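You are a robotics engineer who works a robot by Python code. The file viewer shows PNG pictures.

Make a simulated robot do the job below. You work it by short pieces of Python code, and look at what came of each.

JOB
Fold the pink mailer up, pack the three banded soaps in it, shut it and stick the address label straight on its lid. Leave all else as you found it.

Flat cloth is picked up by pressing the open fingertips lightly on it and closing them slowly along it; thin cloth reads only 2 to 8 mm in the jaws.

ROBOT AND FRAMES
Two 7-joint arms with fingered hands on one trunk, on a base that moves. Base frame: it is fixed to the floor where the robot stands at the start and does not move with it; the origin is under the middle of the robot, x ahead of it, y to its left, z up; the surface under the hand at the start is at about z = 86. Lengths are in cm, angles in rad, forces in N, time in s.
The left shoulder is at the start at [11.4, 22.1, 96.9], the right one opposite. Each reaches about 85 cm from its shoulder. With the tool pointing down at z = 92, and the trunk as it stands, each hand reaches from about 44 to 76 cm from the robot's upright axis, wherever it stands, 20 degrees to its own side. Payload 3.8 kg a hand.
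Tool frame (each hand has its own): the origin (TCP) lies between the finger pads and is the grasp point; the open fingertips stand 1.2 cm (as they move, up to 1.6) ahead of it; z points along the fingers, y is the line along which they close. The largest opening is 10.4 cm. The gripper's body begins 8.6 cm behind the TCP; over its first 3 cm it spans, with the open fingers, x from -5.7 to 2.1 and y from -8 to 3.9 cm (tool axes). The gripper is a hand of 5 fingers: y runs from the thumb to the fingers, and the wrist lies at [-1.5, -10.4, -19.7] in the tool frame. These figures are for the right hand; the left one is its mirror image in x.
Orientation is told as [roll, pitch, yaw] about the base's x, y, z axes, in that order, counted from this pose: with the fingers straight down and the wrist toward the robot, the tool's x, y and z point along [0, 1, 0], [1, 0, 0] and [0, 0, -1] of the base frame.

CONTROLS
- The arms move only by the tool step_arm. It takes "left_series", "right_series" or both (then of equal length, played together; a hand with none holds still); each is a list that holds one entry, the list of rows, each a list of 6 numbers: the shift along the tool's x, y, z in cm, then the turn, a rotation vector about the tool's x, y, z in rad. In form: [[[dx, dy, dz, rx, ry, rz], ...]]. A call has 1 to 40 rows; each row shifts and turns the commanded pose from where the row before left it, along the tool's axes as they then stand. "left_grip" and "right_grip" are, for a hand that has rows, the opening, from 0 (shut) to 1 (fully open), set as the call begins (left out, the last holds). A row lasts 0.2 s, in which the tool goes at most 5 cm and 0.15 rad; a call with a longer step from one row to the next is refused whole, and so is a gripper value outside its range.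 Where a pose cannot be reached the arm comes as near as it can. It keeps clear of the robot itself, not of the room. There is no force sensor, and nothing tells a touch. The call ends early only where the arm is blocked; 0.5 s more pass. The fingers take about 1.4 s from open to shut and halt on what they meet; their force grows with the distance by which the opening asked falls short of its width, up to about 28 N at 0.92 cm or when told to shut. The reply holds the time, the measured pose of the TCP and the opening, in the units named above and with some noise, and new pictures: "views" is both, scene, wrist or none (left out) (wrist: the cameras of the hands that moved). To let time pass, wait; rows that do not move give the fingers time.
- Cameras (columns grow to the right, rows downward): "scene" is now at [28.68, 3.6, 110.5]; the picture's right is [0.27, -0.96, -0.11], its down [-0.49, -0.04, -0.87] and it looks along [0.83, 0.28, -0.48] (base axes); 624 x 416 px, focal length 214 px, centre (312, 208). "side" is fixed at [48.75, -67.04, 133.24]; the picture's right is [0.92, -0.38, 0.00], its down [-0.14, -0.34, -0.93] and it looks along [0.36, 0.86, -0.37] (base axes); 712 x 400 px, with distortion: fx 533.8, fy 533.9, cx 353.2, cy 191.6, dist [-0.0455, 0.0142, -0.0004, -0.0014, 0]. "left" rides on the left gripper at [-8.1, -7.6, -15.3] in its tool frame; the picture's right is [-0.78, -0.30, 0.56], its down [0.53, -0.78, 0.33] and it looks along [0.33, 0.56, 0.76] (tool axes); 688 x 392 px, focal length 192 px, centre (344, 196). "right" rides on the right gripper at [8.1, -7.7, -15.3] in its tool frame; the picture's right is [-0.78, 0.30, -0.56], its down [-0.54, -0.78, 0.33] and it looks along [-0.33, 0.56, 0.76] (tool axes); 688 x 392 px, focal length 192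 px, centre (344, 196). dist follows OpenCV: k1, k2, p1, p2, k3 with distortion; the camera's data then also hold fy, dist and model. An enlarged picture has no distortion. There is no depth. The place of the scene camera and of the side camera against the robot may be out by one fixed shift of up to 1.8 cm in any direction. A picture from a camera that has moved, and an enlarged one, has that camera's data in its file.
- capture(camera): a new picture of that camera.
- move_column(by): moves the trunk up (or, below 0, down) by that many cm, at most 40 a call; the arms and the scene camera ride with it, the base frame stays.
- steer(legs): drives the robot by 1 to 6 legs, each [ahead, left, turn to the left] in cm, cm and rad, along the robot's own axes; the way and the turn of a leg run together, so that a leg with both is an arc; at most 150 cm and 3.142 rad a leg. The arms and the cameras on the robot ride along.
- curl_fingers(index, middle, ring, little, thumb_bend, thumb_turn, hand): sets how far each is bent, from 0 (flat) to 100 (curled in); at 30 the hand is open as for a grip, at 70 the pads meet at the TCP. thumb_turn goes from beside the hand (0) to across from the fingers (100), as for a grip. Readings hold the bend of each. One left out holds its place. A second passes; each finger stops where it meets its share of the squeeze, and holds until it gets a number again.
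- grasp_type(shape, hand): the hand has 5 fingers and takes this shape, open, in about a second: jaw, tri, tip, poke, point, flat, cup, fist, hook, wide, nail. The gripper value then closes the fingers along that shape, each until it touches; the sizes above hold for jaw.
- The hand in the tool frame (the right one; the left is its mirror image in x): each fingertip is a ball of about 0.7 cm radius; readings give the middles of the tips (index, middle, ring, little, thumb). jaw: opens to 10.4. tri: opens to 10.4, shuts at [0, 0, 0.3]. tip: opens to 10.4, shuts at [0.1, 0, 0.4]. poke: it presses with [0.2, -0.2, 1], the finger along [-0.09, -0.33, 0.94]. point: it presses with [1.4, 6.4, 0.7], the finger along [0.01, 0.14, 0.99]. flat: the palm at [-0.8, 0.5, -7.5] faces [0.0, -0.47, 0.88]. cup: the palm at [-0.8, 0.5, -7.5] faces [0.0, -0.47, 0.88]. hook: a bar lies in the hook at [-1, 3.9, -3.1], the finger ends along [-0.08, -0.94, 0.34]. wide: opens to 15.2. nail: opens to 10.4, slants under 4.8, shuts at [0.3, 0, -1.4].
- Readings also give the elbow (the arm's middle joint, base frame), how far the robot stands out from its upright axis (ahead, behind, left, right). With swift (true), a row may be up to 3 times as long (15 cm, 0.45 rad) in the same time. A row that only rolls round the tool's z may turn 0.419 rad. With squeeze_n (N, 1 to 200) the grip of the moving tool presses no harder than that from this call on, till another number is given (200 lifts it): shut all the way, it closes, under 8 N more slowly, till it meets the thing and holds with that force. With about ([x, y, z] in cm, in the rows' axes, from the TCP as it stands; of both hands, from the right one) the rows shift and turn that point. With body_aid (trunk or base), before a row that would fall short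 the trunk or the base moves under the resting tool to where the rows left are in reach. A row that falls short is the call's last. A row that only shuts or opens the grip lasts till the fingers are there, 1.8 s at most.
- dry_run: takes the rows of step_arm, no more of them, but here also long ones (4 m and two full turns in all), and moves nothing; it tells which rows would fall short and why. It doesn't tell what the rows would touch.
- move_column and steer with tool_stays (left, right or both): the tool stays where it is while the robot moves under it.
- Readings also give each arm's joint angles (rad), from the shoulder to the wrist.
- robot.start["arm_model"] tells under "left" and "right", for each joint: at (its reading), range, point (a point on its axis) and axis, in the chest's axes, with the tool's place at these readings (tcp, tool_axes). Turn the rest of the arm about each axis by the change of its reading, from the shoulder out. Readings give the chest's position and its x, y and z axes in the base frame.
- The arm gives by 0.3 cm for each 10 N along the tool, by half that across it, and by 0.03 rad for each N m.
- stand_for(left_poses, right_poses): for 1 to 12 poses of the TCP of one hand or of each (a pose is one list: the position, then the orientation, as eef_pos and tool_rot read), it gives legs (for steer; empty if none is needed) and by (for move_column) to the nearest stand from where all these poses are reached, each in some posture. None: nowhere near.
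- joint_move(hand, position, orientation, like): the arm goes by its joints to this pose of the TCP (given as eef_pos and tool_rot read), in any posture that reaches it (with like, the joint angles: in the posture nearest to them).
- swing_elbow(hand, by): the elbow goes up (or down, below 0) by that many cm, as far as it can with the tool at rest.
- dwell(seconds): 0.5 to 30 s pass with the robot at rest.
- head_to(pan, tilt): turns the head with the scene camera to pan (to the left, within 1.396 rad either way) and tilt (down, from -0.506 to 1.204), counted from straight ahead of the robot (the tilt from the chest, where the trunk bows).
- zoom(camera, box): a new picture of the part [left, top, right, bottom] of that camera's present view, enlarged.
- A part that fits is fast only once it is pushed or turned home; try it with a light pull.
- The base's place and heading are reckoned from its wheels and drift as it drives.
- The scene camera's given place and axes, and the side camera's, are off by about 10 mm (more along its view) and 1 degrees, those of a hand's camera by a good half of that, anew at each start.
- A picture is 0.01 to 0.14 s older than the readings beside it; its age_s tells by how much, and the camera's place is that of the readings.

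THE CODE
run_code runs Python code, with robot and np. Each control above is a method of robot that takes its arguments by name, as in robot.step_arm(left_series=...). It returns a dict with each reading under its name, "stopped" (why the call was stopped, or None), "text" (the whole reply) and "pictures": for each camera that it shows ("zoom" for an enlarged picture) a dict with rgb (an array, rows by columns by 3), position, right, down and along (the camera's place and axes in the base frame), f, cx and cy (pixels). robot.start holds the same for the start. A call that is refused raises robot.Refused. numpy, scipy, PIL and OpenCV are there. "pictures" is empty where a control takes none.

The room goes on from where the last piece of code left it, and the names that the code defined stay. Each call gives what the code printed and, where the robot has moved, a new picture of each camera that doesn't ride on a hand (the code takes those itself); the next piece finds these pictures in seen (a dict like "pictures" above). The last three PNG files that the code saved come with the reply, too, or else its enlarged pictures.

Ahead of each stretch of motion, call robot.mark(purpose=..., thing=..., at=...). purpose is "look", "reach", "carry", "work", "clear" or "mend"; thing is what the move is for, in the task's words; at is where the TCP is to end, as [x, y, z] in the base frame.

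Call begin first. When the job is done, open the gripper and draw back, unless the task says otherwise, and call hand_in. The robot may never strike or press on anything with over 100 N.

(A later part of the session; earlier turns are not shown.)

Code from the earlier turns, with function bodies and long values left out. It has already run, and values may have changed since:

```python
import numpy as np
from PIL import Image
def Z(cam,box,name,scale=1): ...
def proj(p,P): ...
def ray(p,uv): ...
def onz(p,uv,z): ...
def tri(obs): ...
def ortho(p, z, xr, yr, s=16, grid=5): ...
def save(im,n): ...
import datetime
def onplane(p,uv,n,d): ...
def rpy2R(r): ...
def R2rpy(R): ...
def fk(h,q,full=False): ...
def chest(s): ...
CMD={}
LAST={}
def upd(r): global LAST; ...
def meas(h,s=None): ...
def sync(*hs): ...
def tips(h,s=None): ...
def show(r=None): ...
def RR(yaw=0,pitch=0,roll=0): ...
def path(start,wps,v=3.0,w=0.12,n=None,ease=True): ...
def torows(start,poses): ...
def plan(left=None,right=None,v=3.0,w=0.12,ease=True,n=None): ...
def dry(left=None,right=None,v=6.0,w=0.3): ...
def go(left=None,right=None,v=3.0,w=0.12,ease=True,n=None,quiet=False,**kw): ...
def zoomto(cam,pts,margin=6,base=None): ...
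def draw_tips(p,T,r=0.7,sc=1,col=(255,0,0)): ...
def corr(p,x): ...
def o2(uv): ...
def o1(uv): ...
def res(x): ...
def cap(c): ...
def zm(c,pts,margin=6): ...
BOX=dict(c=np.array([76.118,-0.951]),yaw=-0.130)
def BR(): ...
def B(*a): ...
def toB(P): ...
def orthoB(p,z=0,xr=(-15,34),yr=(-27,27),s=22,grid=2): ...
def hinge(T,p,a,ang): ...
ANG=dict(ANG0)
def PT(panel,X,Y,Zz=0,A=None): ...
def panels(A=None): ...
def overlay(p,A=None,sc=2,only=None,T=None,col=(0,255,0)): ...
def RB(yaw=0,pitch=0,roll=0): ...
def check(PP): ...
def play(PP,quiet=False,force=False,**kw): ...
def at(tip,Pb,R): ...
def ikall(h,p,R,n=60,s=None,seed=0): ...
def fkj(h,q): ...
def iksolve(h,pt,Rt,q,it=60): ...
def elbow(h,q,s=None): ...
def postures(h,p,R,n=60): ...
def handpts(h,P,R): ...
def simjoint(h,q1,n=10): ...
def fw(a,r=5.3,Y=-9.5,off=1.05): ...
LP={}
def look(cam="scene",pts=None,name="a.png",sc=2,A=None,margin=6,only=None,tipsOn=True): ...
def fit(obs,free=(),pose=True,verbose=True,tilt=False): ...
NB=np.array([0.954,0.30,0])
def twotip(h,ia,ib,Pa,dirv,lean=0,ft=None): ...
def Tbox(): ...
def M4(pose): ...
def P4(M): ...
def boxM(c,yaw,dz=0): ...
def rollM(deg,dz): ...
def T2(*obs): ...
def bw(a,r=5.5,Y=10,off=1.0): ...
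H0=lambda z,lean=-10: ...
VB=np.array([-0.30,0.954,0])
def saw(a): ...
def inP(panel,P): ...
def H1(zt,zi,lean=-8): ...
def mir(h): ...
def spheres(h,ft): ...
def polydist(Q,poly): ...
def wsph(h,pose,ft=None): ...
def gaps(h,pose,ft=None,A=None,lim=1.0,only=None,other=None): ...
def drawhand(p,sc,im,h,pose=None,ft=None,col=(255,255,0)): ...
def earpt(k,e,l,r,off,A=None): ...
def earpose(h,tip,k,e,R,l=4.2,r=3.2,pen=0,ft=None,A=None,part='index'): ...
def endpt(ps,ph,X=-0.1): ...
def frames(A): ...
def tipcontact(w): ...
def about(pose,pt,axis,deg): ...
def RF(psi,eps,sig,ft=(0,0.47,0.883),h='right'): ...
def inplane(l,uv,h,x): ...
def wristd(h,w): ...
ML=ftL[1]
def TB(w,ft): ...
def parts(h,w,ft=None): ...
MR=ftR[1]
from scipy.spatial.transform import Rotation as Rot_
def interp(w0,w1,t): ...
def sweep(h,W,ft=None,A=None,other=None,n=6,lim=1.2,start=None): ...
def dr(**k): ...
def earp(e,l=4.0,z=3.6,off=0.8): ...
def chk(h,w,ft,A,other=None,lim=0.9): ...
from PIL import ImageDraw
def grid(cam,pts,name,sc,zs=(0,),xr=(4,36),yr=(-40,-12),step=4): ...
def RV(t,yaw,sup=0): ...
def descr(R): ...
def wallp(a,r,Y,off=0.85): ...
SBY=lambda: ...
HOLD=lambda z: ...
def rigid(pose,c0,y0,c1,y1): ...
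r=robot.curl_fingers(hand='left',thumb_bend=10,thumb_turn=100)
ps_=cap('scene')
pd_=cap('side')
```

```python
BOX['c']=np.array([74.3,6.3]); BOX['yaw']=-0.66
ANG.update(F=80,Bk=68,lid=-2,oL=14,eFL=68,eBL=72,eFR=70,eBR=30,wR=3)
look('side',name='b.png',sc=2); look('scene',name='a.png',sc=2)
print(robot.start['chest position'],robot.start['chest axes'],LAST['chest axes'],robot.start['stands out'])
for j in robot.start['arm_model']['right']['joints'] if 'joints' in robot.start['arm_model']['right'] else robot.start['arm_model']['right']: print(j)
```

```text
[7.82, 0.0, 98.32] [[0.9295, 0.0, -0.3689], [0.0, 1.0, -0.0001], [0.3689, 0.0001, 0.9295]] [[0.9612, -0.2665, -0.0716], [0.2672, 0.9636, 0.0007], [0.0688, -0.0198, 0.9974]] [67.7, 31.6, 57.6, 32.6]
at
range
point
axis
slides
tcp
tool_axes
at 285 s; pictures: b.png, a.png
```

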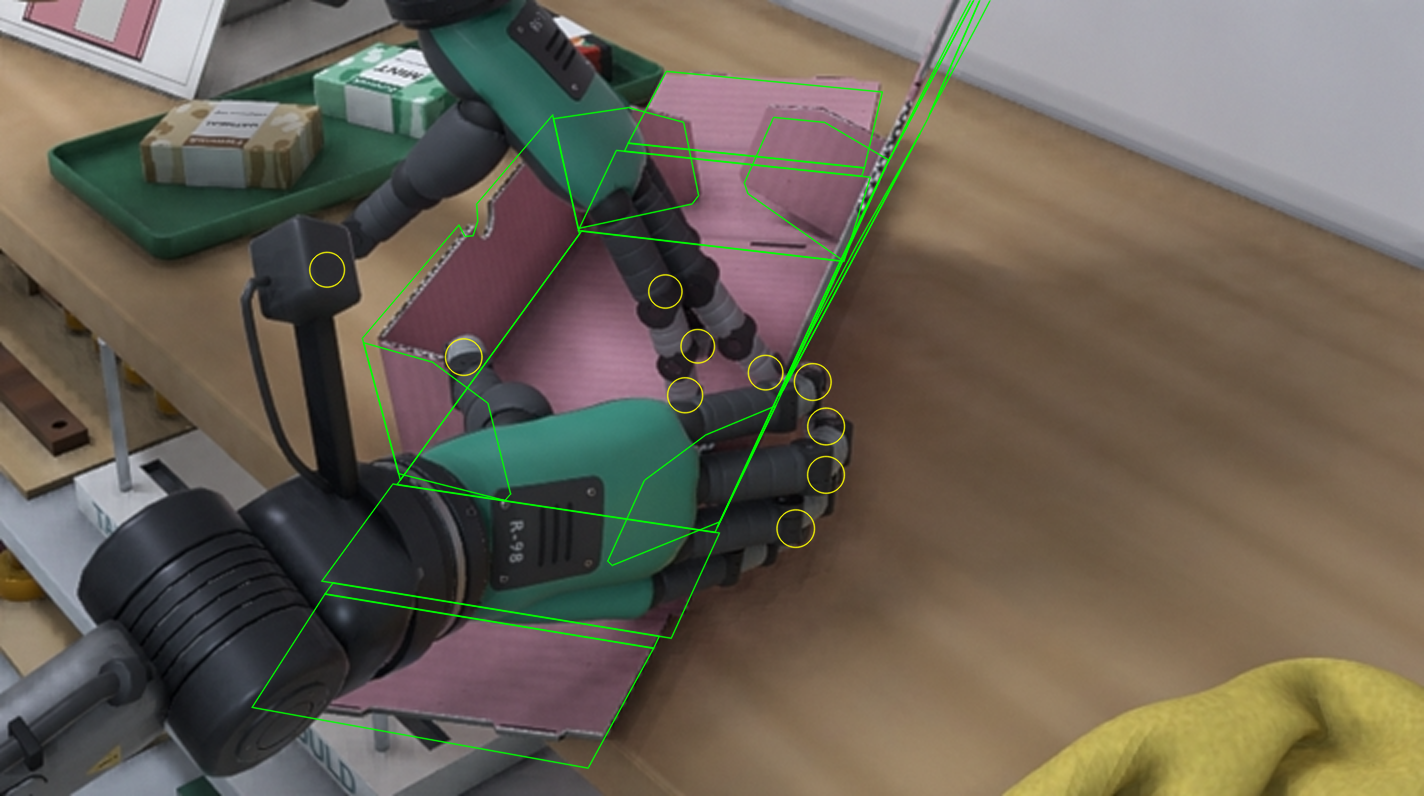

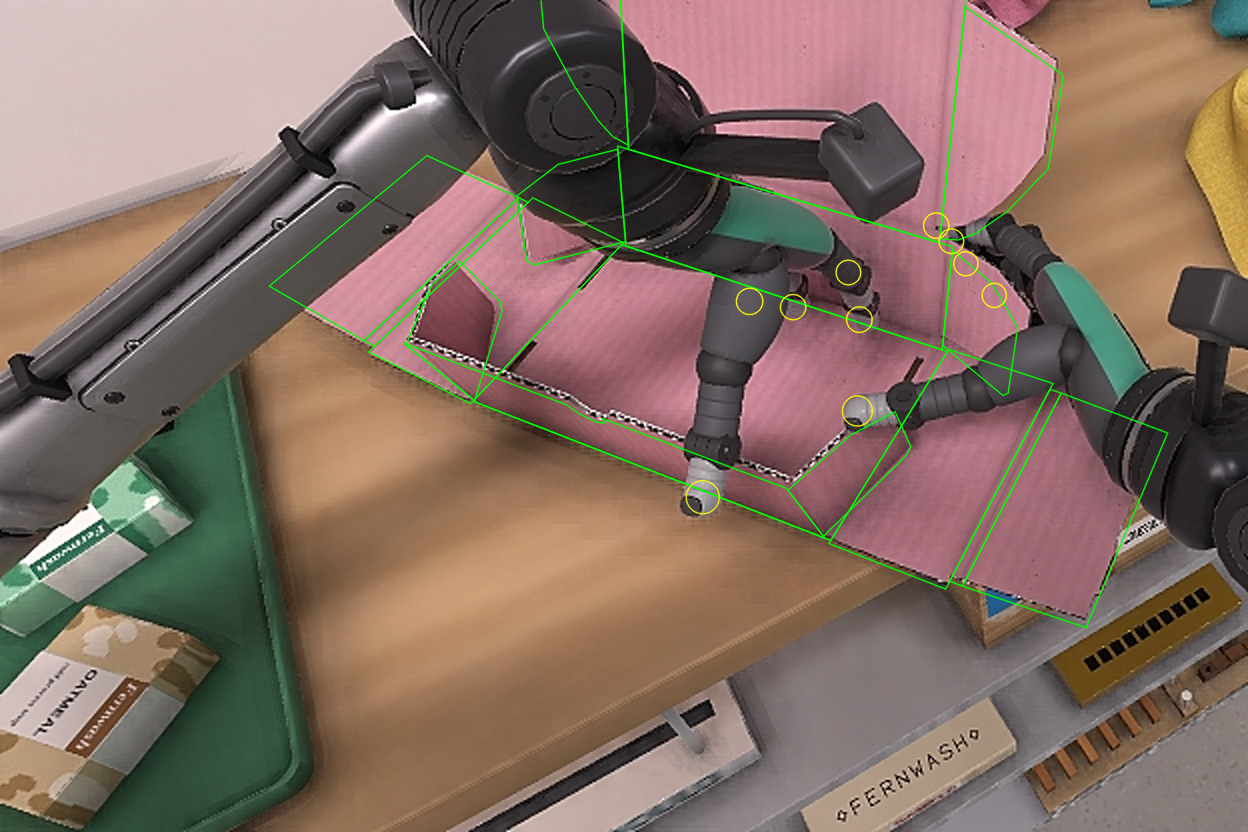

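```python
NB=np.array(NB[:2],float); VB=np.array(VB[:2],float); print(NB,VB)
def RLh(yaw,tau,tilt=0):
    return BR()@Rot_.from_euler('y',-tilt,degrees=True).as_matrix()@BR().T@RB(yaw,-tau,0)
def withbox(c,yaw,f):
    o=dict(BOX); BOX['c']=np.array(c,float); BOX['yaw']=yaw
    try: return f()
    finally: BOX.update(o)
cW=99.8*NB-16*VB; yW=np.arctan2(NB[1],NB[0]); print(cW,yW)
def P6(w): return [float(x) for x in np.r_[w[0],R2rpy(w[1])]]
THj=lambda g: np.array([0,-(0.75+5.2*g),0.3]); IXj=lambda g: np.array([-0.6,(0.75+5.2*g),0.35])
def poses():
    L=[at(THj(.45),(-2.5,12.3,4.8),RLh(-80,40,12)), at(THj(.4),(-2.5,12.3,4.5),RLh(-88,5,20)), at(THj(.15),(-2,12.3,3.5),RLh(-90,0,20))]
    R=[(B(-6.8,-5,4.2),RB(0,-12,0))]
    return L,R
Lp,Rp_=withbox(cW,yW,poses)
for w in Lp: 
    wc=w[0]+w[1]@np.array([1.5,-10.4,-19.7]); print(np.round([wc[:2]@NB,wc[:2]@VB,wc[2]],1))
r=robot.stand_for(left_poses=[P6(w) for w in Lp],right_poses=[P6(w) for w in Rp_]); print(r['text'])
am=robot.start['arm_model']['left']; print(am['range']); print(np.round(am['point'],1))
```

```text
[0.954 0.3  ] [-0.3    0.954]
[100.009  14.676] 0.3046744154982835
[ 93.4  14.7 101.3]
[ 91.8   5.6 109.4]
[ 92.4   5.2 109.2]
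legs: [[0.0, 7.5, 0.0], [0.0, 0.0, 0.262]]
by: -20.0
[[-1.15192, 2.96706], [-0.40143, 2.56563], [-2.56563, 2.56563], [0.03491, 2.51327], [-2.86234, 2.86234], [-2.00713, 2.00713], [-3.00197, 3.00197]]
[[ 4.  15.2  0. ]
 [ 4.  22.1  0. ]
 [ 4.3 30.7 -1.7]
 [ 5.4 51.3 -2.8]
 [ 6.4 50.6  8. ]
 [ 8.1 43.1 29. ]
 [12.8 43.2 26.2]]
at 285 s; pictures: scene, side
```

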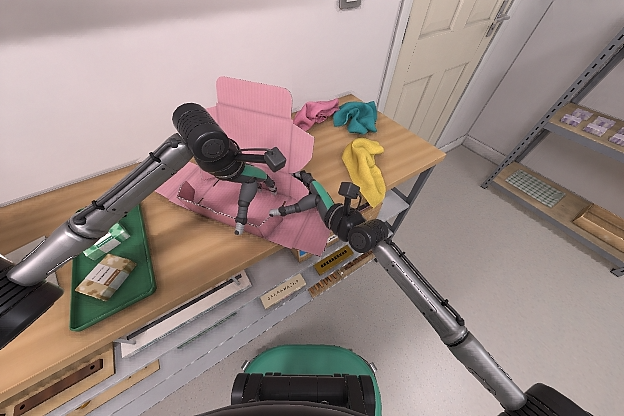

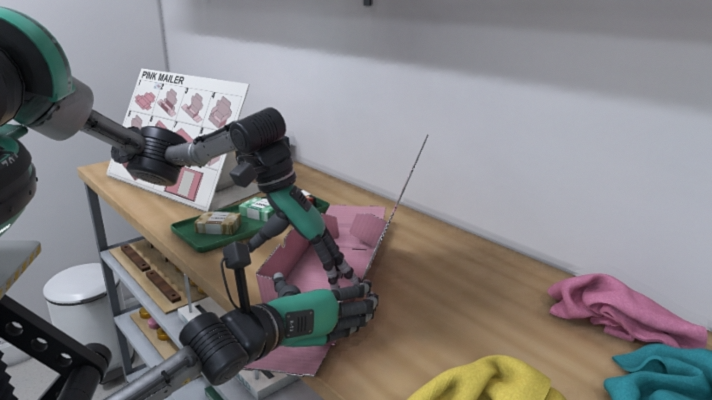

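```python
ftRn=np.array(LAST['right_fingertips']); ftLn=np.array(LAST['left_fingertips'])
print(TB(meas('right'),ftRn), descr(CMD['right'][1]), TB(meas('left'),ftLn))
cM=np.array([75.8,1.8]); yM=-0.38
def JT(g,h='left'):
    o=5.2*g; s=1 if h=='left' else -1
    return np.array([[-0.6*s,0.7+o,0.35],[1.1*s,0.7+o,0.4],[2.75*s,0.8+o,0],[4.25*s,1+o*0.9,-1.2-0.7*g],[0,-0.8-o,0.28]])
Lpre=withbox(cM,yM,lambda: at(IXj(.35),(-2.0,27.0,10),RLh(-55,15)))
WL=[at(ML,(4.5,-2,12),RB(-8,18,0)), at(ML,(2,12,15),RB(-25,5,0)), Lpre]
WR=[at(MR,(12.0,-11.0,3.2),RF(83,21,22)), at(MR,(11.3,-17.5,4.5),RF(80,27,20)), at(MR,(6,-19,11),RF(62,48,-25)), (B(-8.5,-11,13),RB(8,-5,-12)), (B(-9.0,-5,10.5),RB(0,-14,0))]
A=dict(ANG,F=74,Bk=58,lid=-5)
sweep('left',WL,ftLn,A,other=('right',WR[:3]),lim=1.0); sweep('right',WR,ftRn,A,lim=1.0)
print([wristd('right',w)[0] for w in WR],[wristd('left',w) for w in WL])
dr(left=WL,right=WR[:3]); dr(right=WR)
```

```text
[[10.1, -9.5, 6.1], [10.7, -10.0, 4.6], [10.9, -10.7, 2.9], [10.2, -12.8, 1.8], [-3.0, -12.0, 6.8]] (np.float64(77.5), np.float64(13.7), np.float64(-4.0)) [[4.4, -7.5, 3.5], [7.1, -5.2, 3.6], [3.8, -3.6, 3.4], [2.1, -2.4, 5.1], [-10.2, -8.8, 7.9]]
left 0 {}
left 1 {}
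left 2 {}
right 0 {'Bk:middle': 0.5, 'Bk:index': -0.67, 'lid:middle': 0.86, 'lid:index': -0.7, 'eBR:middle': 0.52, 'eBR:index': -0.13, 'eFR:thumb': 0.19, 'wR:middle': 0.9, 'wR:index': -0.78, 'bench:little': 0.7}
right 1 {'wR:index': 0.5}
right 2 {}
right 3 {}
right 4 {}
[np.float64(42.2), np.float64(37.1), np.float64(29.2), np.float64(44.5), np.float64(48.2)] [(np.float64(37.9), array([ 66.8,  12.6, 121.8])), (np.float64(45.0), array([ 74.8,  32. , 120.9])), (np.float64(56.5), array([ 81.9,  45.3, 112.4]))]
every row is in reach
left fingertips at the last pose, as now bent (base frame): [[84.6, 22.8, 99.4], [87.1, 21.0, 101.3], [88.4, 23.8, 99.3], [89.3, 26.2, 99.9], [81.8, 37.3, 94.8]]
right fingertips at the last pose, as now bent (base frame): [[67.4, -10.7, 98.4], [67.3, -12.3, 97.5], [66.5, -13.7, 96.7], [64.4, -15.0, 97.0], [56.4, -3.7, 98.6]]
['every row is in reach']
right hand would fall short: row 8, 9 (row 8: the arm would meet the other arm; short by 1.6 cm and 0.122 rad; another posture of the arm reaches the last pose; with body_aid the robot looks for a place from which the rows are in reach)
right fingertips at the last pose, as now bent (base frame): [[70.0, 4.0, 99.9], [69.5, 2.3, 100.3], [68.4, 0.9, 100.7], [66.3, 0.6, 101.7], [60.3, 11.5, 95.5]]
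['right hand would fall short: row 8, 9 (row 8: the arm would meet the other arm; short by 1.6 cm and 0.122 rad; another posture of the arm reaches the last pose; with body_aid the robot looks for a place from which the rows are in reach)']
at 285 s; pictures: scene, side
```

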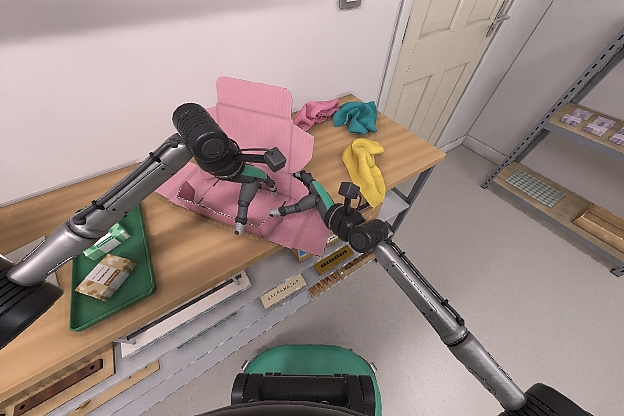

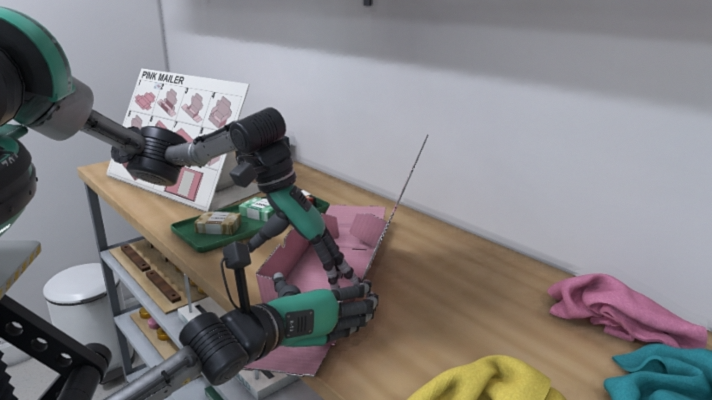

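```python
robot.mark(purpose='mend',thing='pink mailer (let go, come round to take it by the front wall)',at=np.round(WR[-1][0],1).tolist())
go(left=WL[:2],right=WR[:2],v=2.2,w=0.11,quiet=True)
go(right=WR[2:],left=[at(ML,(2,13,15),RB(-30,2,0))],v=3.0,w=0.14,right_grip=0.33,left_grip=0.35)
print(LAST['left_shape'],LAST['right_shape'],LAST['left_fingertips'],LAST['right_fingertips'])
ANG.update(F=74,Bk=57,lid=-6)
look('side',name='b.png',sc=2); look('scene',name='a.png',sc=2)
```

```text
t 292.4 stopped: None
left [78.6, 24.97, 99.92] [0.002, 0.034, -1.179] err [-0.22  0.18  0.08] gap 3.69 bend [67.0, 93.0, 95.0, 96.0, 46.0, 100.0] elbow [46.77, 45.93, 110.65] q [0.52, 1.09, -0.18, 1.67, 1.55, -1.43, -0.69]
right [63.86, 8.02, 96.99] [0.005, -0.247, -0.663] err [-0.26  0.15  0.06] gap 5.02 bend [51.0, 51.0, 51.0, 51.0, 51.0, 100.0] elbow [48.51, -16.62, 117.46] q [1.5, -0.26, -1.72, 1.58, 0.69, -2.0, 2.12]
nail wide [[-0.25, 2.56, -1.42], [0.93, -0.32, -4.66], [2.54, -0.68, -5.57], [3.67, -0.77, -6.09], [-0.16, -2.63, -1.42]] [[0.68, 3.18, 0.36], [-1.04, 3.22, 0.39], [-2.79, 3.26, -0.01], [-4.23, 3.49, -1.21], [0.03, -3.3, 0.29]]
at 292 s; pictures: scene, side, b.png, a.png
```

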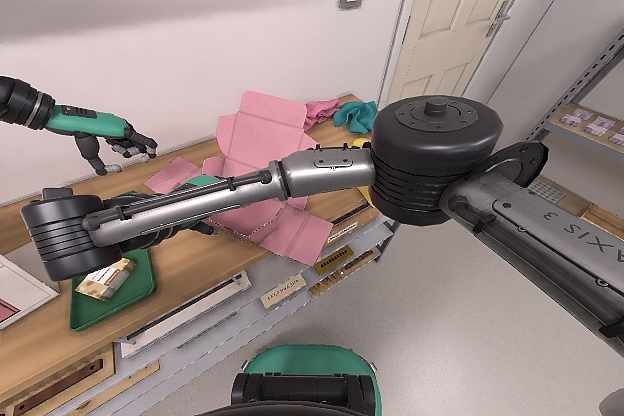

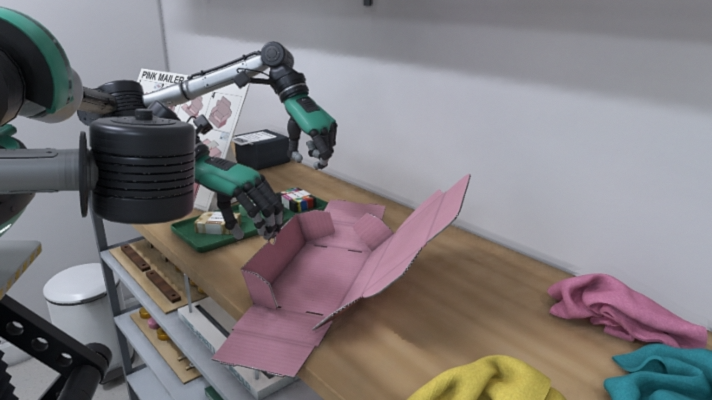

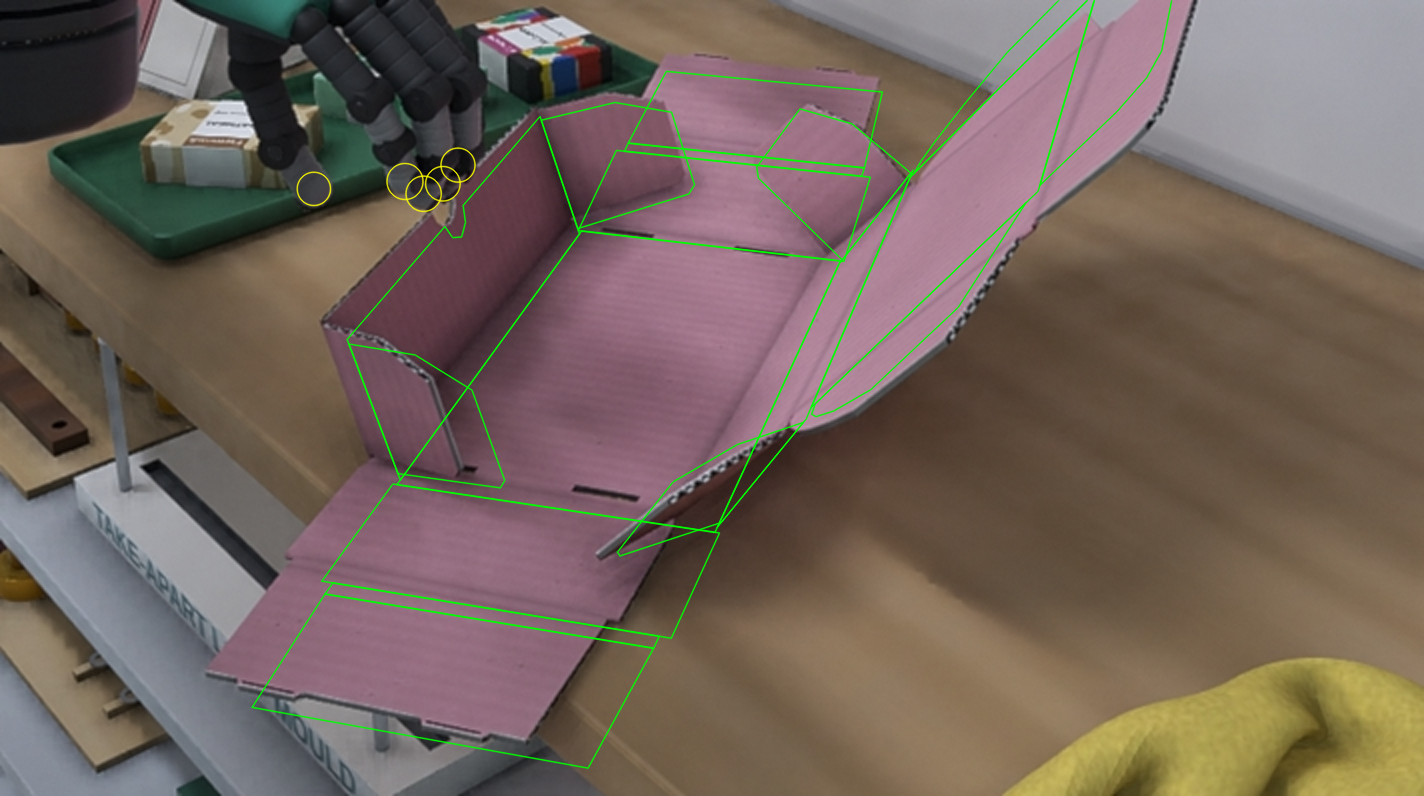

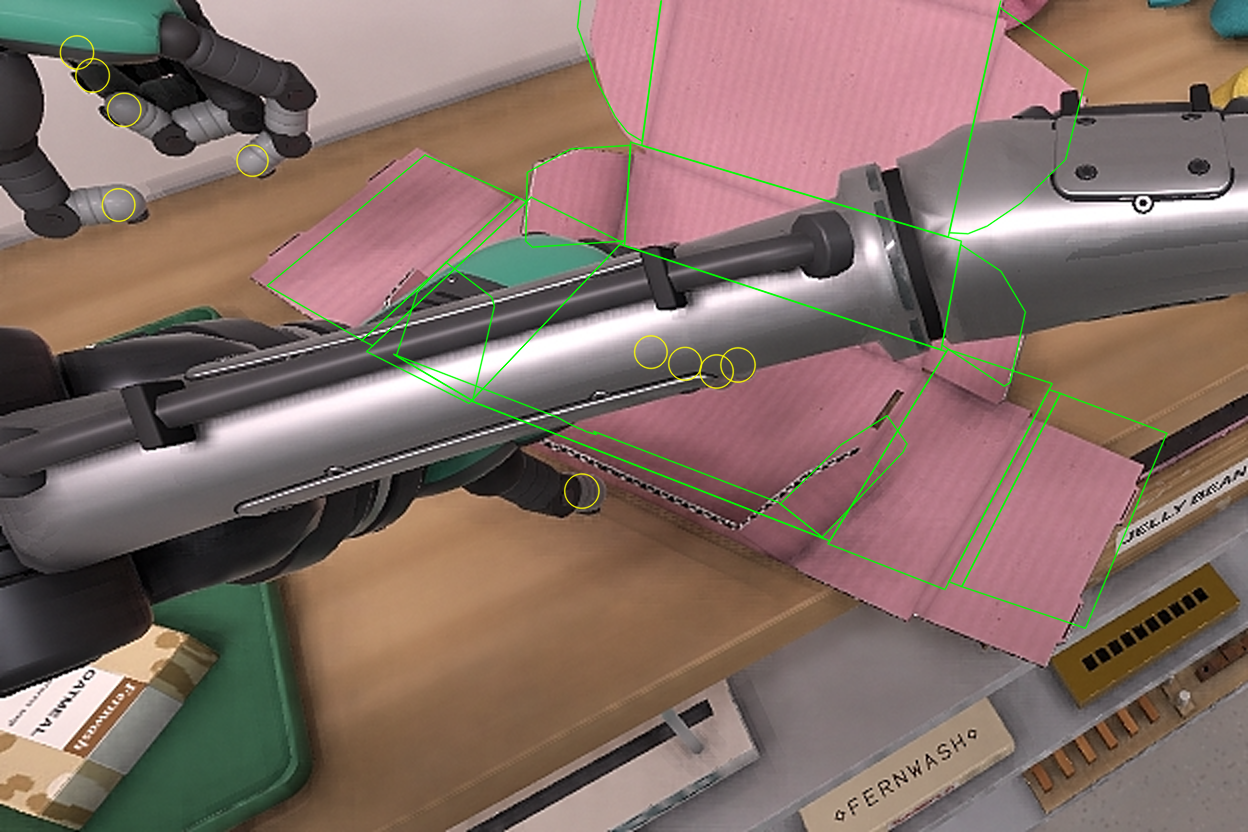

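```python
fit([('a',(891,408),'base',3.5,-10.66),('a',(1046,666),'iR',-6.05,-24.78),('a',(1143,466),'iR',6.05,-24.78),('a',(907,620),'oR',-6.8,-17.8),('a',(738,528),'eFR',-12.9,-11),('a',(857,451),'eFR',-11.3,-17.2),
  ('b',(323,323),'eFR',-12.9,-11),('b',(527,741),'iR',6.05,-24.78),('b',(206,674),'iR',-6.05,-24.78),('b',(950,341),'wR',23.4,-15.75),('b',(605,493),'base',3.5,-10.66),('b',(910,178),'eBL',12.9,11),('b',(598,556),'eBR',7.3,-17.2),('a',(416,149),'iL',6.05,24.78),('a',(251,277),'iL',-6.05,24.78),('b',(880,76),'iL',6.05,24.78),('b',(664,55),'iL',-6.05,24.78),('b',(663,100),'eFL',-11.3,17.2),('b',(806,104),'eBL',11.3,17.2),('b',(532,110),'eFL',-12.9,11)],
  free=('F','Bk','lid','eFR','eFL','oL','eBL','eBR'))
a=np.radians(ANG['F']); r_=4.0
PF=lambda r_,Y: (-6.62-r_*np.cos(a)-0.14*np.sin(a),Y,r_*np.sin(a)-0.14*np.cos(a))
G1=(B(*PF(7.8,-4.5)),RB(5,-6,0)); G2=(B(*PF(4.3,-4.5)),RB(5,-6,0))
ftRn=np.array(LAST['right_fingertips'])
chk('right',G1,ftRn,ANG); chk('right',G2,ftRn,ANG)
dr(right=[G1,G2])
```

```text
BOX [73.76  7.63] -0.7043 {'F': 73.6, 'Bk': 48.9, 'lid': -4.8, 'eFR': 64.0, 'eFL': 63.4, 'oL': 16.5, 'eBL': 76.0, 'eBR': 19.0} res [0.23 0.1  0.12 0.13 0.07 0.17 0.16 0.17 0.12 0.1  0.12 0.13 0.12 0.11 0.21 0.19 0.17 0.07 0.12 0.06]
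[[-5.8, -3.5, 7.4], [-5.6, -5.3, 7.4], [-5.5, -7.0, 7.8], [-5.3, -8.4, 9.0], [-12.2, -4.8, 6.8]] 49.6
     {}
[[-4.8, -3.5, 4.1], [-4.6, -5.3, 4.0], [-4.5, -7.0, 4.4], [-4.3, -8.4, 5.7], [-11.2, -4.8, 3.5]] 50.4
     {}
every row is in reach
right fingertips at the last pose, as now bent (base frame): [[67.7, 8.0, 90.5], [66.7, 6.6, 90.5], [65.8, 5.2, 90.9], [65.0, 4.0, 92.1], [62.1, 11.3, 89.9]]
['every row is in reach']
at 292 s; pictures: scene, side
```

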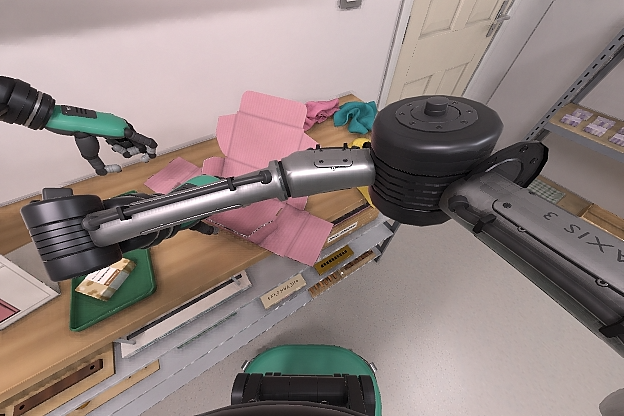

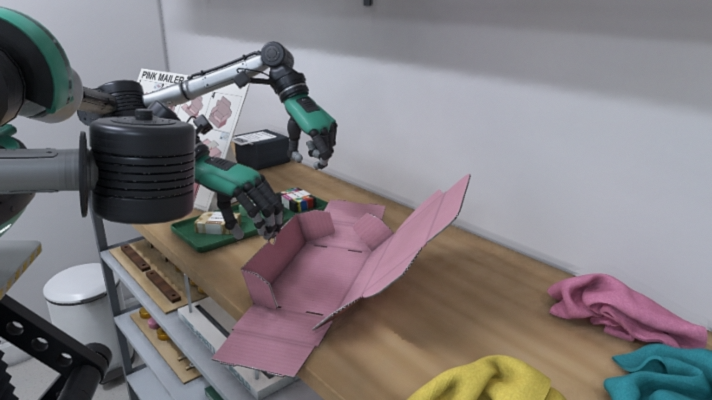

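```python
robot.mark(purpose='reach',thing='pink mailer front wall',at=np.round(G2[0],1).tolist())
go(right=[G1,G2],v=1.8,quiet=True,right_grip=0.25)
r=robot.step_arm(right_series=[[[0,0,0,0,0,0]]],right_grip=0.0); upd(r); show()
print(LAST['right_fingertips']); print([np.round(toB(t),1).tolist() for t in tips('right')])
look('side',name='b.png',sc=2); look('right',name='c.png',sc=2)
```

```text
t 296.0 stopped: None
left [78.61, 24.98, 99.9] [0.003, 0.037, -1.178] err [-0.21  0.19  0.06] gap 3.69 bend [67.0, 93.0, 95.0, 96.0, 46.0, 100.0] elbow [46.77, 45.93, 110.65] q [0.52, 1.09, -0.18, 1.67, 1.55, -1.43, -0.69]
right [64.61, 9.25, 90.55] [-0.001, -0.108, -0.616] err [-0.16 -0.11  0.03] gap 0.07 bend [71.0, 71.0, 71.0, 72.0, 69.0, 100.0] elbow [47.3, -16.8, 111.63] q [1.27, -0.24, -1.67, 1.47, 0.53, -1.87, 1.98]
[[0.4, 0.57, 0.33], [-1.09, 0.46, 0.33], [-2.73, 0.22, 0.02], [-4.19, 0.14, -1.13], [0.0, -0.87, 0.18]]
[[-7.5, -4.2, 3.9], [-7.4, -5.7, 3.8], [-7.6, -7.4, 4.1], [-7.6, -8.9, 5.3], [-8.9, -4.8, 3.8]]
at 296 s; pictures: scene, side, b.png, c.png
```

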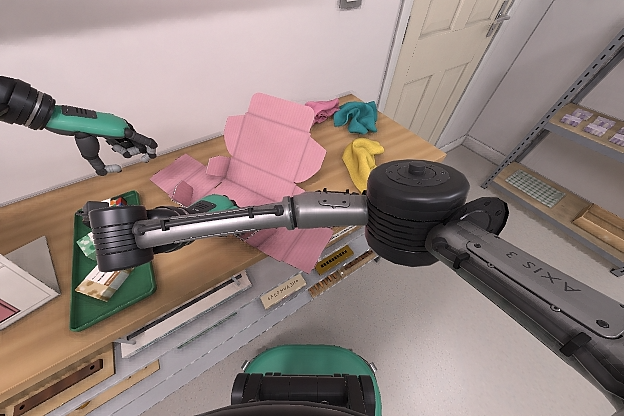

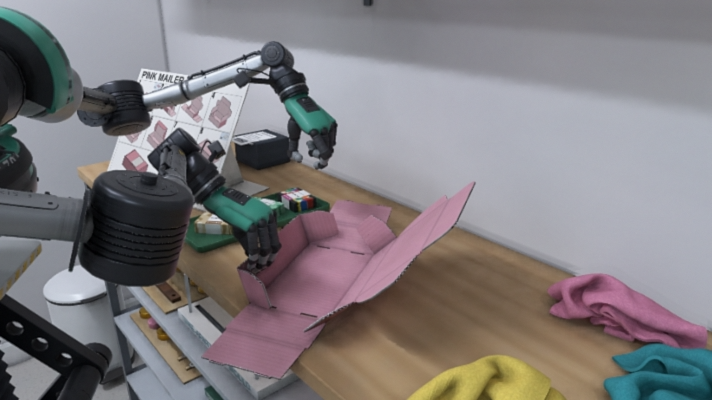

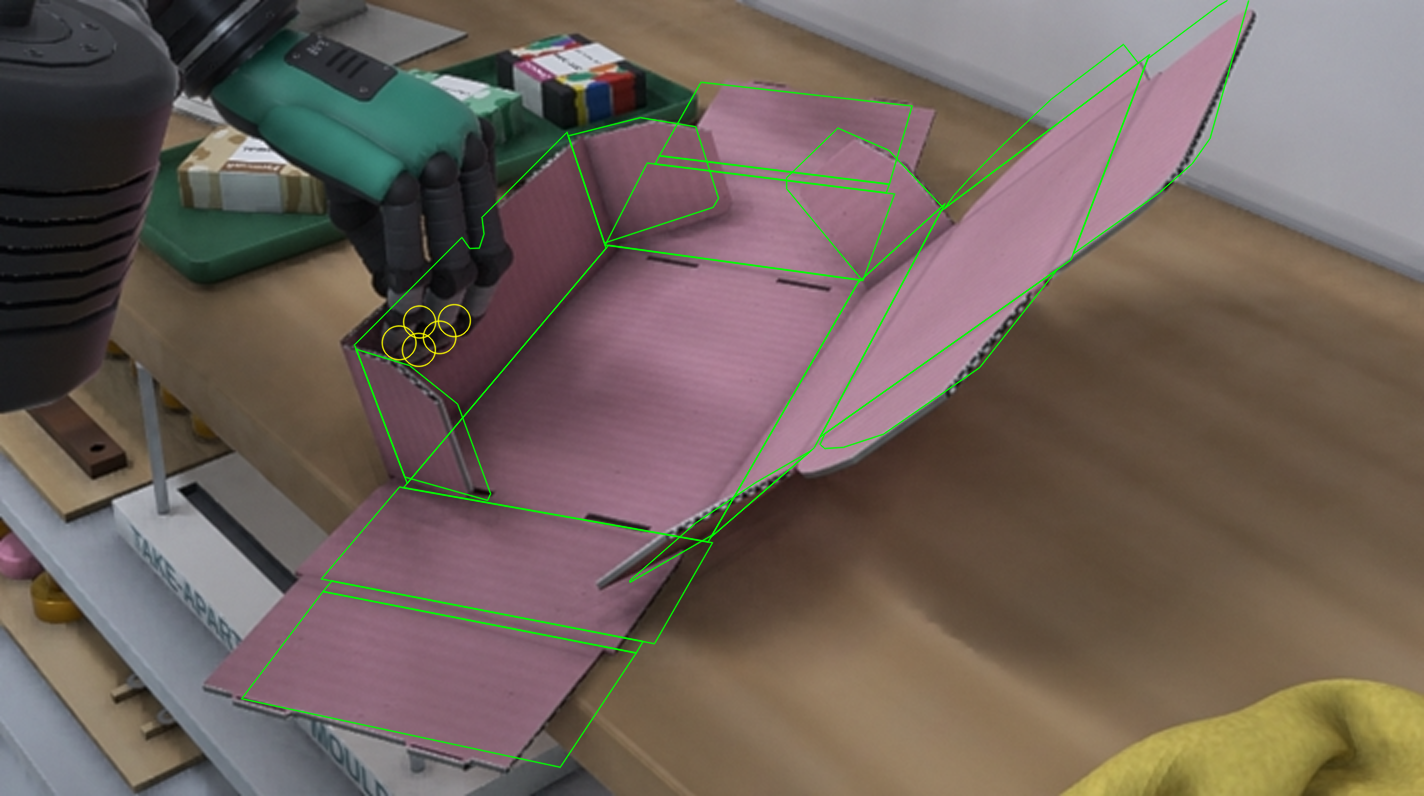

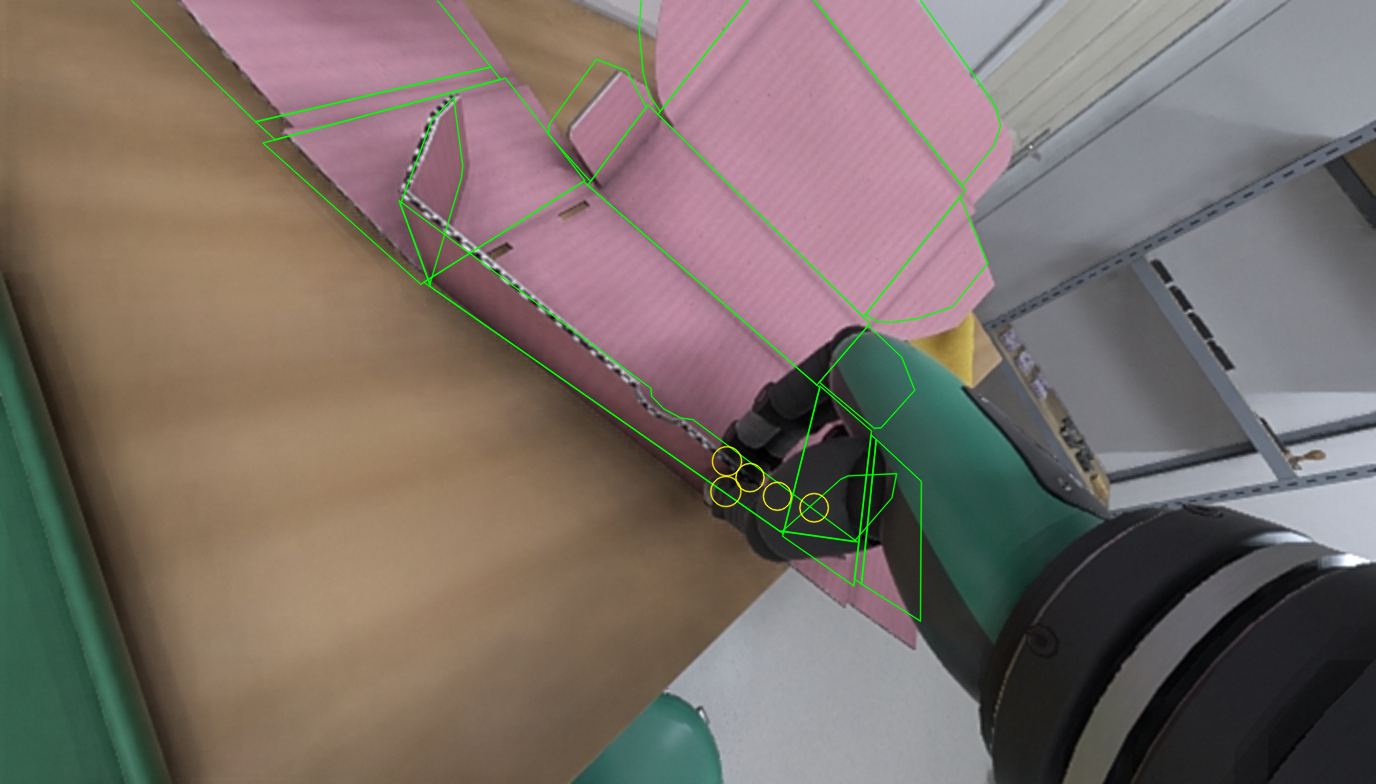

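```python
fit([('b',(342,343),'eFR',-12.9,-11),('b',(507,770),'iR',6.05,-24.78),('b',(204,688),'iR',-6.05,-24.78),('b',(618,521),'base',3.5,-10.66),('b',(803,285),'base',3.5,10.66),('b',(672,262),'base',-3.5,10.66),('b',(934,110),'iL',6.05,24.78),('b',(722,88),'iL',-6.05,24.78),('b',(570,140),'eFL',-12.9,11),('b',(952,221),'eBL',12.9,11)],free=('F','Bk','oL'))
c0=BOX['c'].copy(); y0=float(BOX['yaw']); cM=np.array([82.0,4.2]); yM=-0.38
WRr=[rigid(CMD['right'],c0,y0,c0+(cM-c0)*t,y0+(yM-y0)*t) for t in (0.33,0.66,1)]
robot.mark(purpose='carry',thing='pink mailer (slide it toward the wall)',at=np.round(WRr[-1][0],1).tolist())
go(right=WRr,v=1.8,w=0.07)
BOX['c']=cM.copy(); BOX['yaw']=yM
look('side',name='b.png',sc=2); look('scene',name='a.png',sc=2)
```

```text
BOX [73.49  7.42] -0.7628 {'F': 70.6, 'Bk': 46.3, 'oL': 16.5} res [0.26 0.1  0.04 0.09 0.09 0.08 0.2  0.21 0.27 0.04]
t 298.3 stopped: None
left [78.59, 24.96, 99.9] [0.003, 0.037, -1.178] err [-0.23  0.17  0.06] gap 3.69 bend [67.0, 93.0, 95.0, 96.0, 46.0, 100.0] elbow [46.82, 45.77, 110.75] q [0.52, 1.09, -0.18, 1.67, 1.55, -1.43, -0.69]
right [73.07, 2.67, 90.76] [-0.004, -0.112, -0.235] err [-0.12 -0.07  0.24] gap 0.0 bend [70.0, 71.0, 72.0, 72.0, 69.0, 100.0] elbow [46.91, -25.59, 112.44] q [1.32, 0.06, -1.61, 1.53, 0.49, -1.44, 1.53]
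at 298 s; pictures: scene, side, b.png, a.png
```

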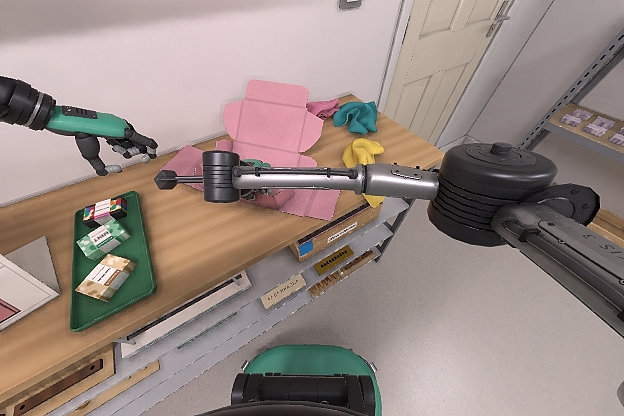

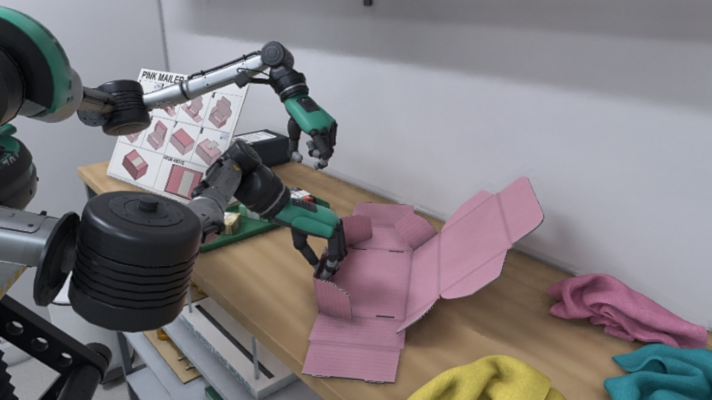

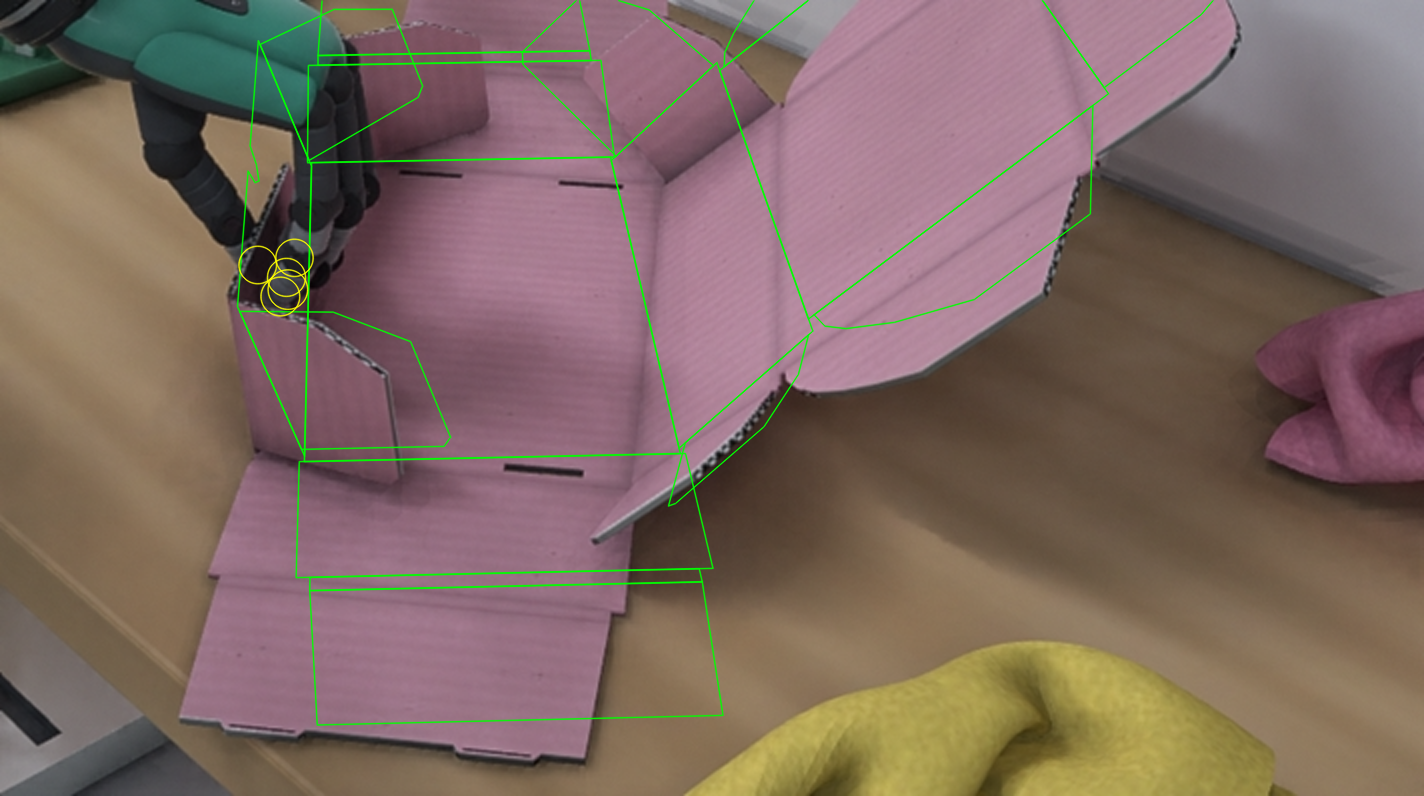

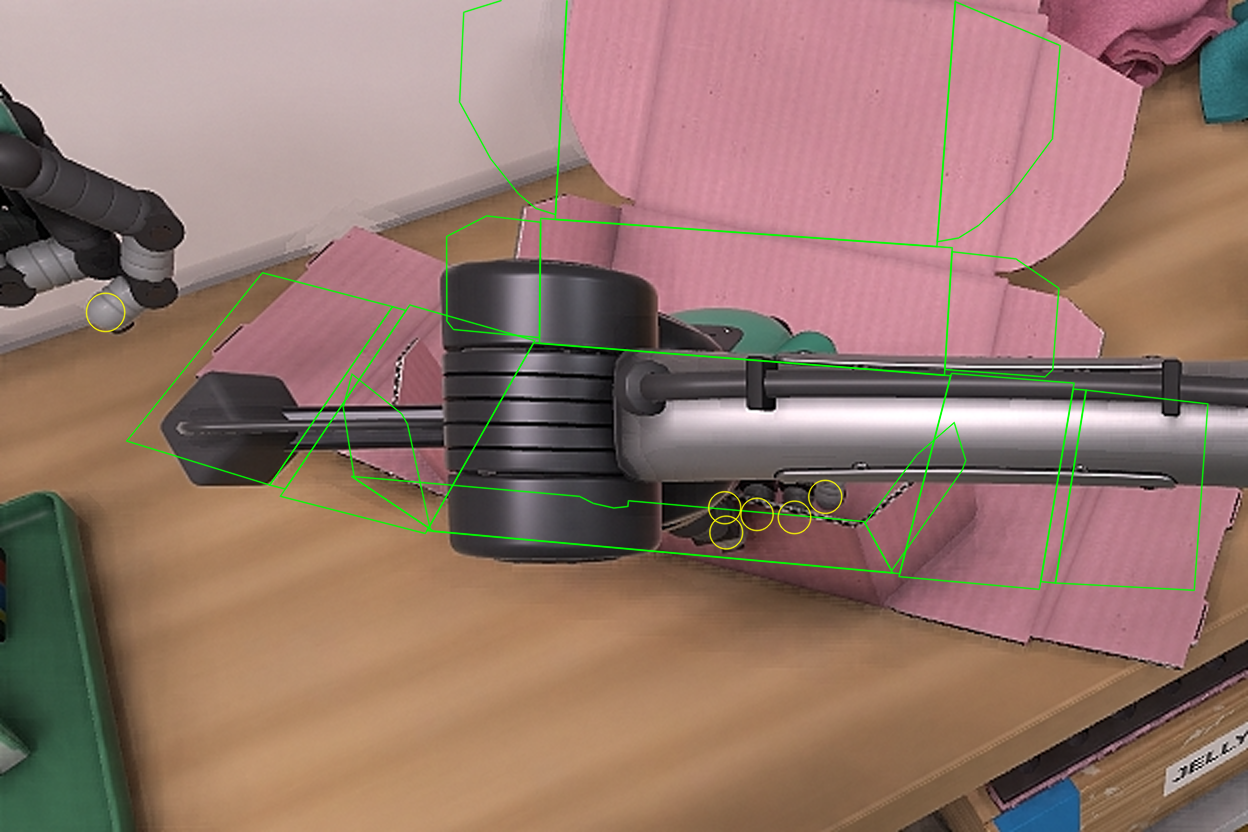

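```python
x,y,hd=LAST['robot x, y, heading']
tgt=31.0*NB-11*VB; th=0.305-hd
d=Rot_.from_euler('z',-hd-th/2).as_matrix()[:2,:2]@(tgt-np.array([x,y]))*(th/2)/np.sin(th/2)
print(tgt,d,th)
robot.mark(purpose='carry',thing='pink mailer (stand square to the bench to reach the wall)',at=np.round(CMD['right'][0],1).tolist())
r=robot.steer(legs=[[float(d[0]),float(d[1]),float(th)]],tool_stays='both'); upd(r); show()
print(LAST['robot x, y, heading'],LAST['chest position'],LAST['stands out'])
```

```text
[32.874 -1.194] [ 9.939 -4.392] 0.5760000000000001
t 305.5 stopped: stopped in leg 1: the robot was blocked (the scanner: something stands in the base's way); the commanded pose is now the measured one
left [78.59, 25.08, 99.86] [0.006, 0.033, -1.179] err [-0.23  0.29  0.02] gap 3.69 bend [67.0, 93.0, 95.0, 96.0, 46.0, 100.0] elbow [46.46, 40.37, 107.6] q [0.95, 0.6, -0.58, 1.52, 1.39, -1.6, -0.8]
right [73.29, 2.73, 90.57] [0.002, -0.112, -0.228] err [ 0.1  -0.01  0.05] gap 0.0 bend [70.0, 71.0, 73.0, 72.0, 69.0, 100.0] elbow [65.43, -28.38, 110.8] q [1.24, 0.52, -1.6, 2.09, 0.45, -1.86, 1.93]
[30.81, -1.21, 0.223] [30.04, -1.27, 122.21] [58.8, 36.1, 45.0, 39.0]
at 306 s; pictures: scene, side
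```

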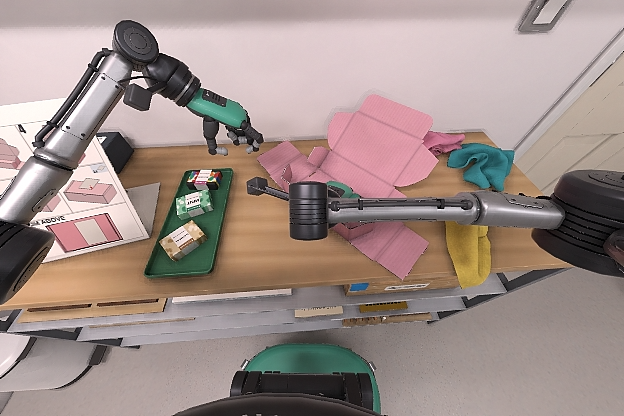

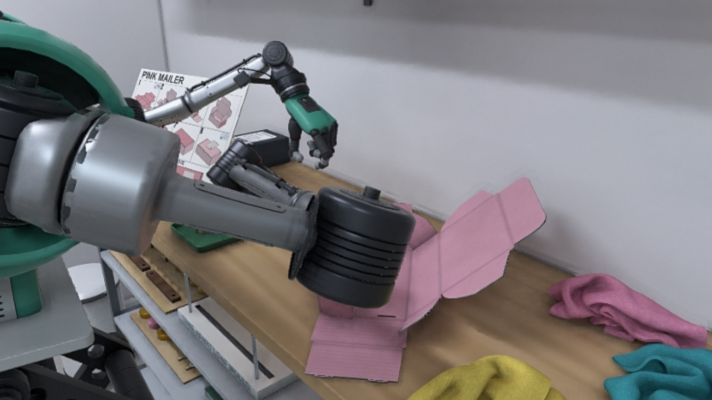

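```python
r=robot.stand_for(left_poses=[P6(w) for w in Lp],right_poses=[P6(w) for w in Rp_]); print(r['text'])
r=robot.move_column(by=-12,tool_stays='both'); upd(r); show()
print(LAST['robot x, y, heading'],LAST['chest position'],LAST['chest axes'],LAST['head pan, tilt'])
def shoulder(h):
    return np.array(LAST['chest position'])+np.array(LAST['chest axes']).T@np.array([4,22.1 if h=='left' else -22.1,0])
def wristd(h,w):
    p,R=w; wc=p+R@np.array([1.5 if h=='left' else -1.5,-10.4,-19.7])
    return round(float(np.linalg.norm(wc-shoulder(h))),1), np.round([wc[:2]@NB,wc[:2]@VB,wc[2]],1).tolist()
print(shoulder('left'),shoulder('right'),[wristd('left',w) for w in Lp],wristd('right',Rp_[0]))
r=robot.stand_for(left_poses=[P6(w) for w in Lp],right_poses=[P6(w) for w in Rp_]); print(r['text'])
sync('left','right')
look('side',name='b.png',sc=2); look('scene',name='a.png',sc=2)
```

```text
legs: []
by: -20.0
t 308.0 stopped: None
left [78.67, 24.97, 100.08] [0.008, 0.033, -1.179] err [-0.15  0.18  0.24] gap 3.69 bend [67.0, 93.0, 95.0, 96.0, 46.0, 100.0] elbow [51.77, 41.77, 98.79] q [1.27, 0.6, -0.48, 1.65, 1.5, -1.83, -0.57]
right [73.2, 2.84, 90.77] [0.004, -0.113, -0.228] err [0.01 0.1  0.25] gap 0.0 bend [71.0, 71.0, 72.0, 72.0, 69.0, 100.0] elbow [71.14, -27.15, 108.84] q [1.78, 0.52, -1.55, 2.3, 0.92, -2.01, 2.07]
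[30.81, -1.21, 0.223] [34.04, -0.37, 109.65] [[0.9543, 0.2133, -0.2094], [-0.2182, 0.9759, 0.0], [0.2044, 0.0457, 0.9778]] [0.0, 0.848]
[ 33.035  22.051 108.812] [ 42.679 -21.084 108.812] [(55.9, [93.4, 14.7, 101.3]), (54.0, [91.8, 5.6, 109.4]), (54.6, [92.4, 5.2, 109.2])] (45.6, [78.7, -22.5, 107.7])
legs: []
by: -10.0
at 308 s; pictures: scene, side, b.png, a.png
```

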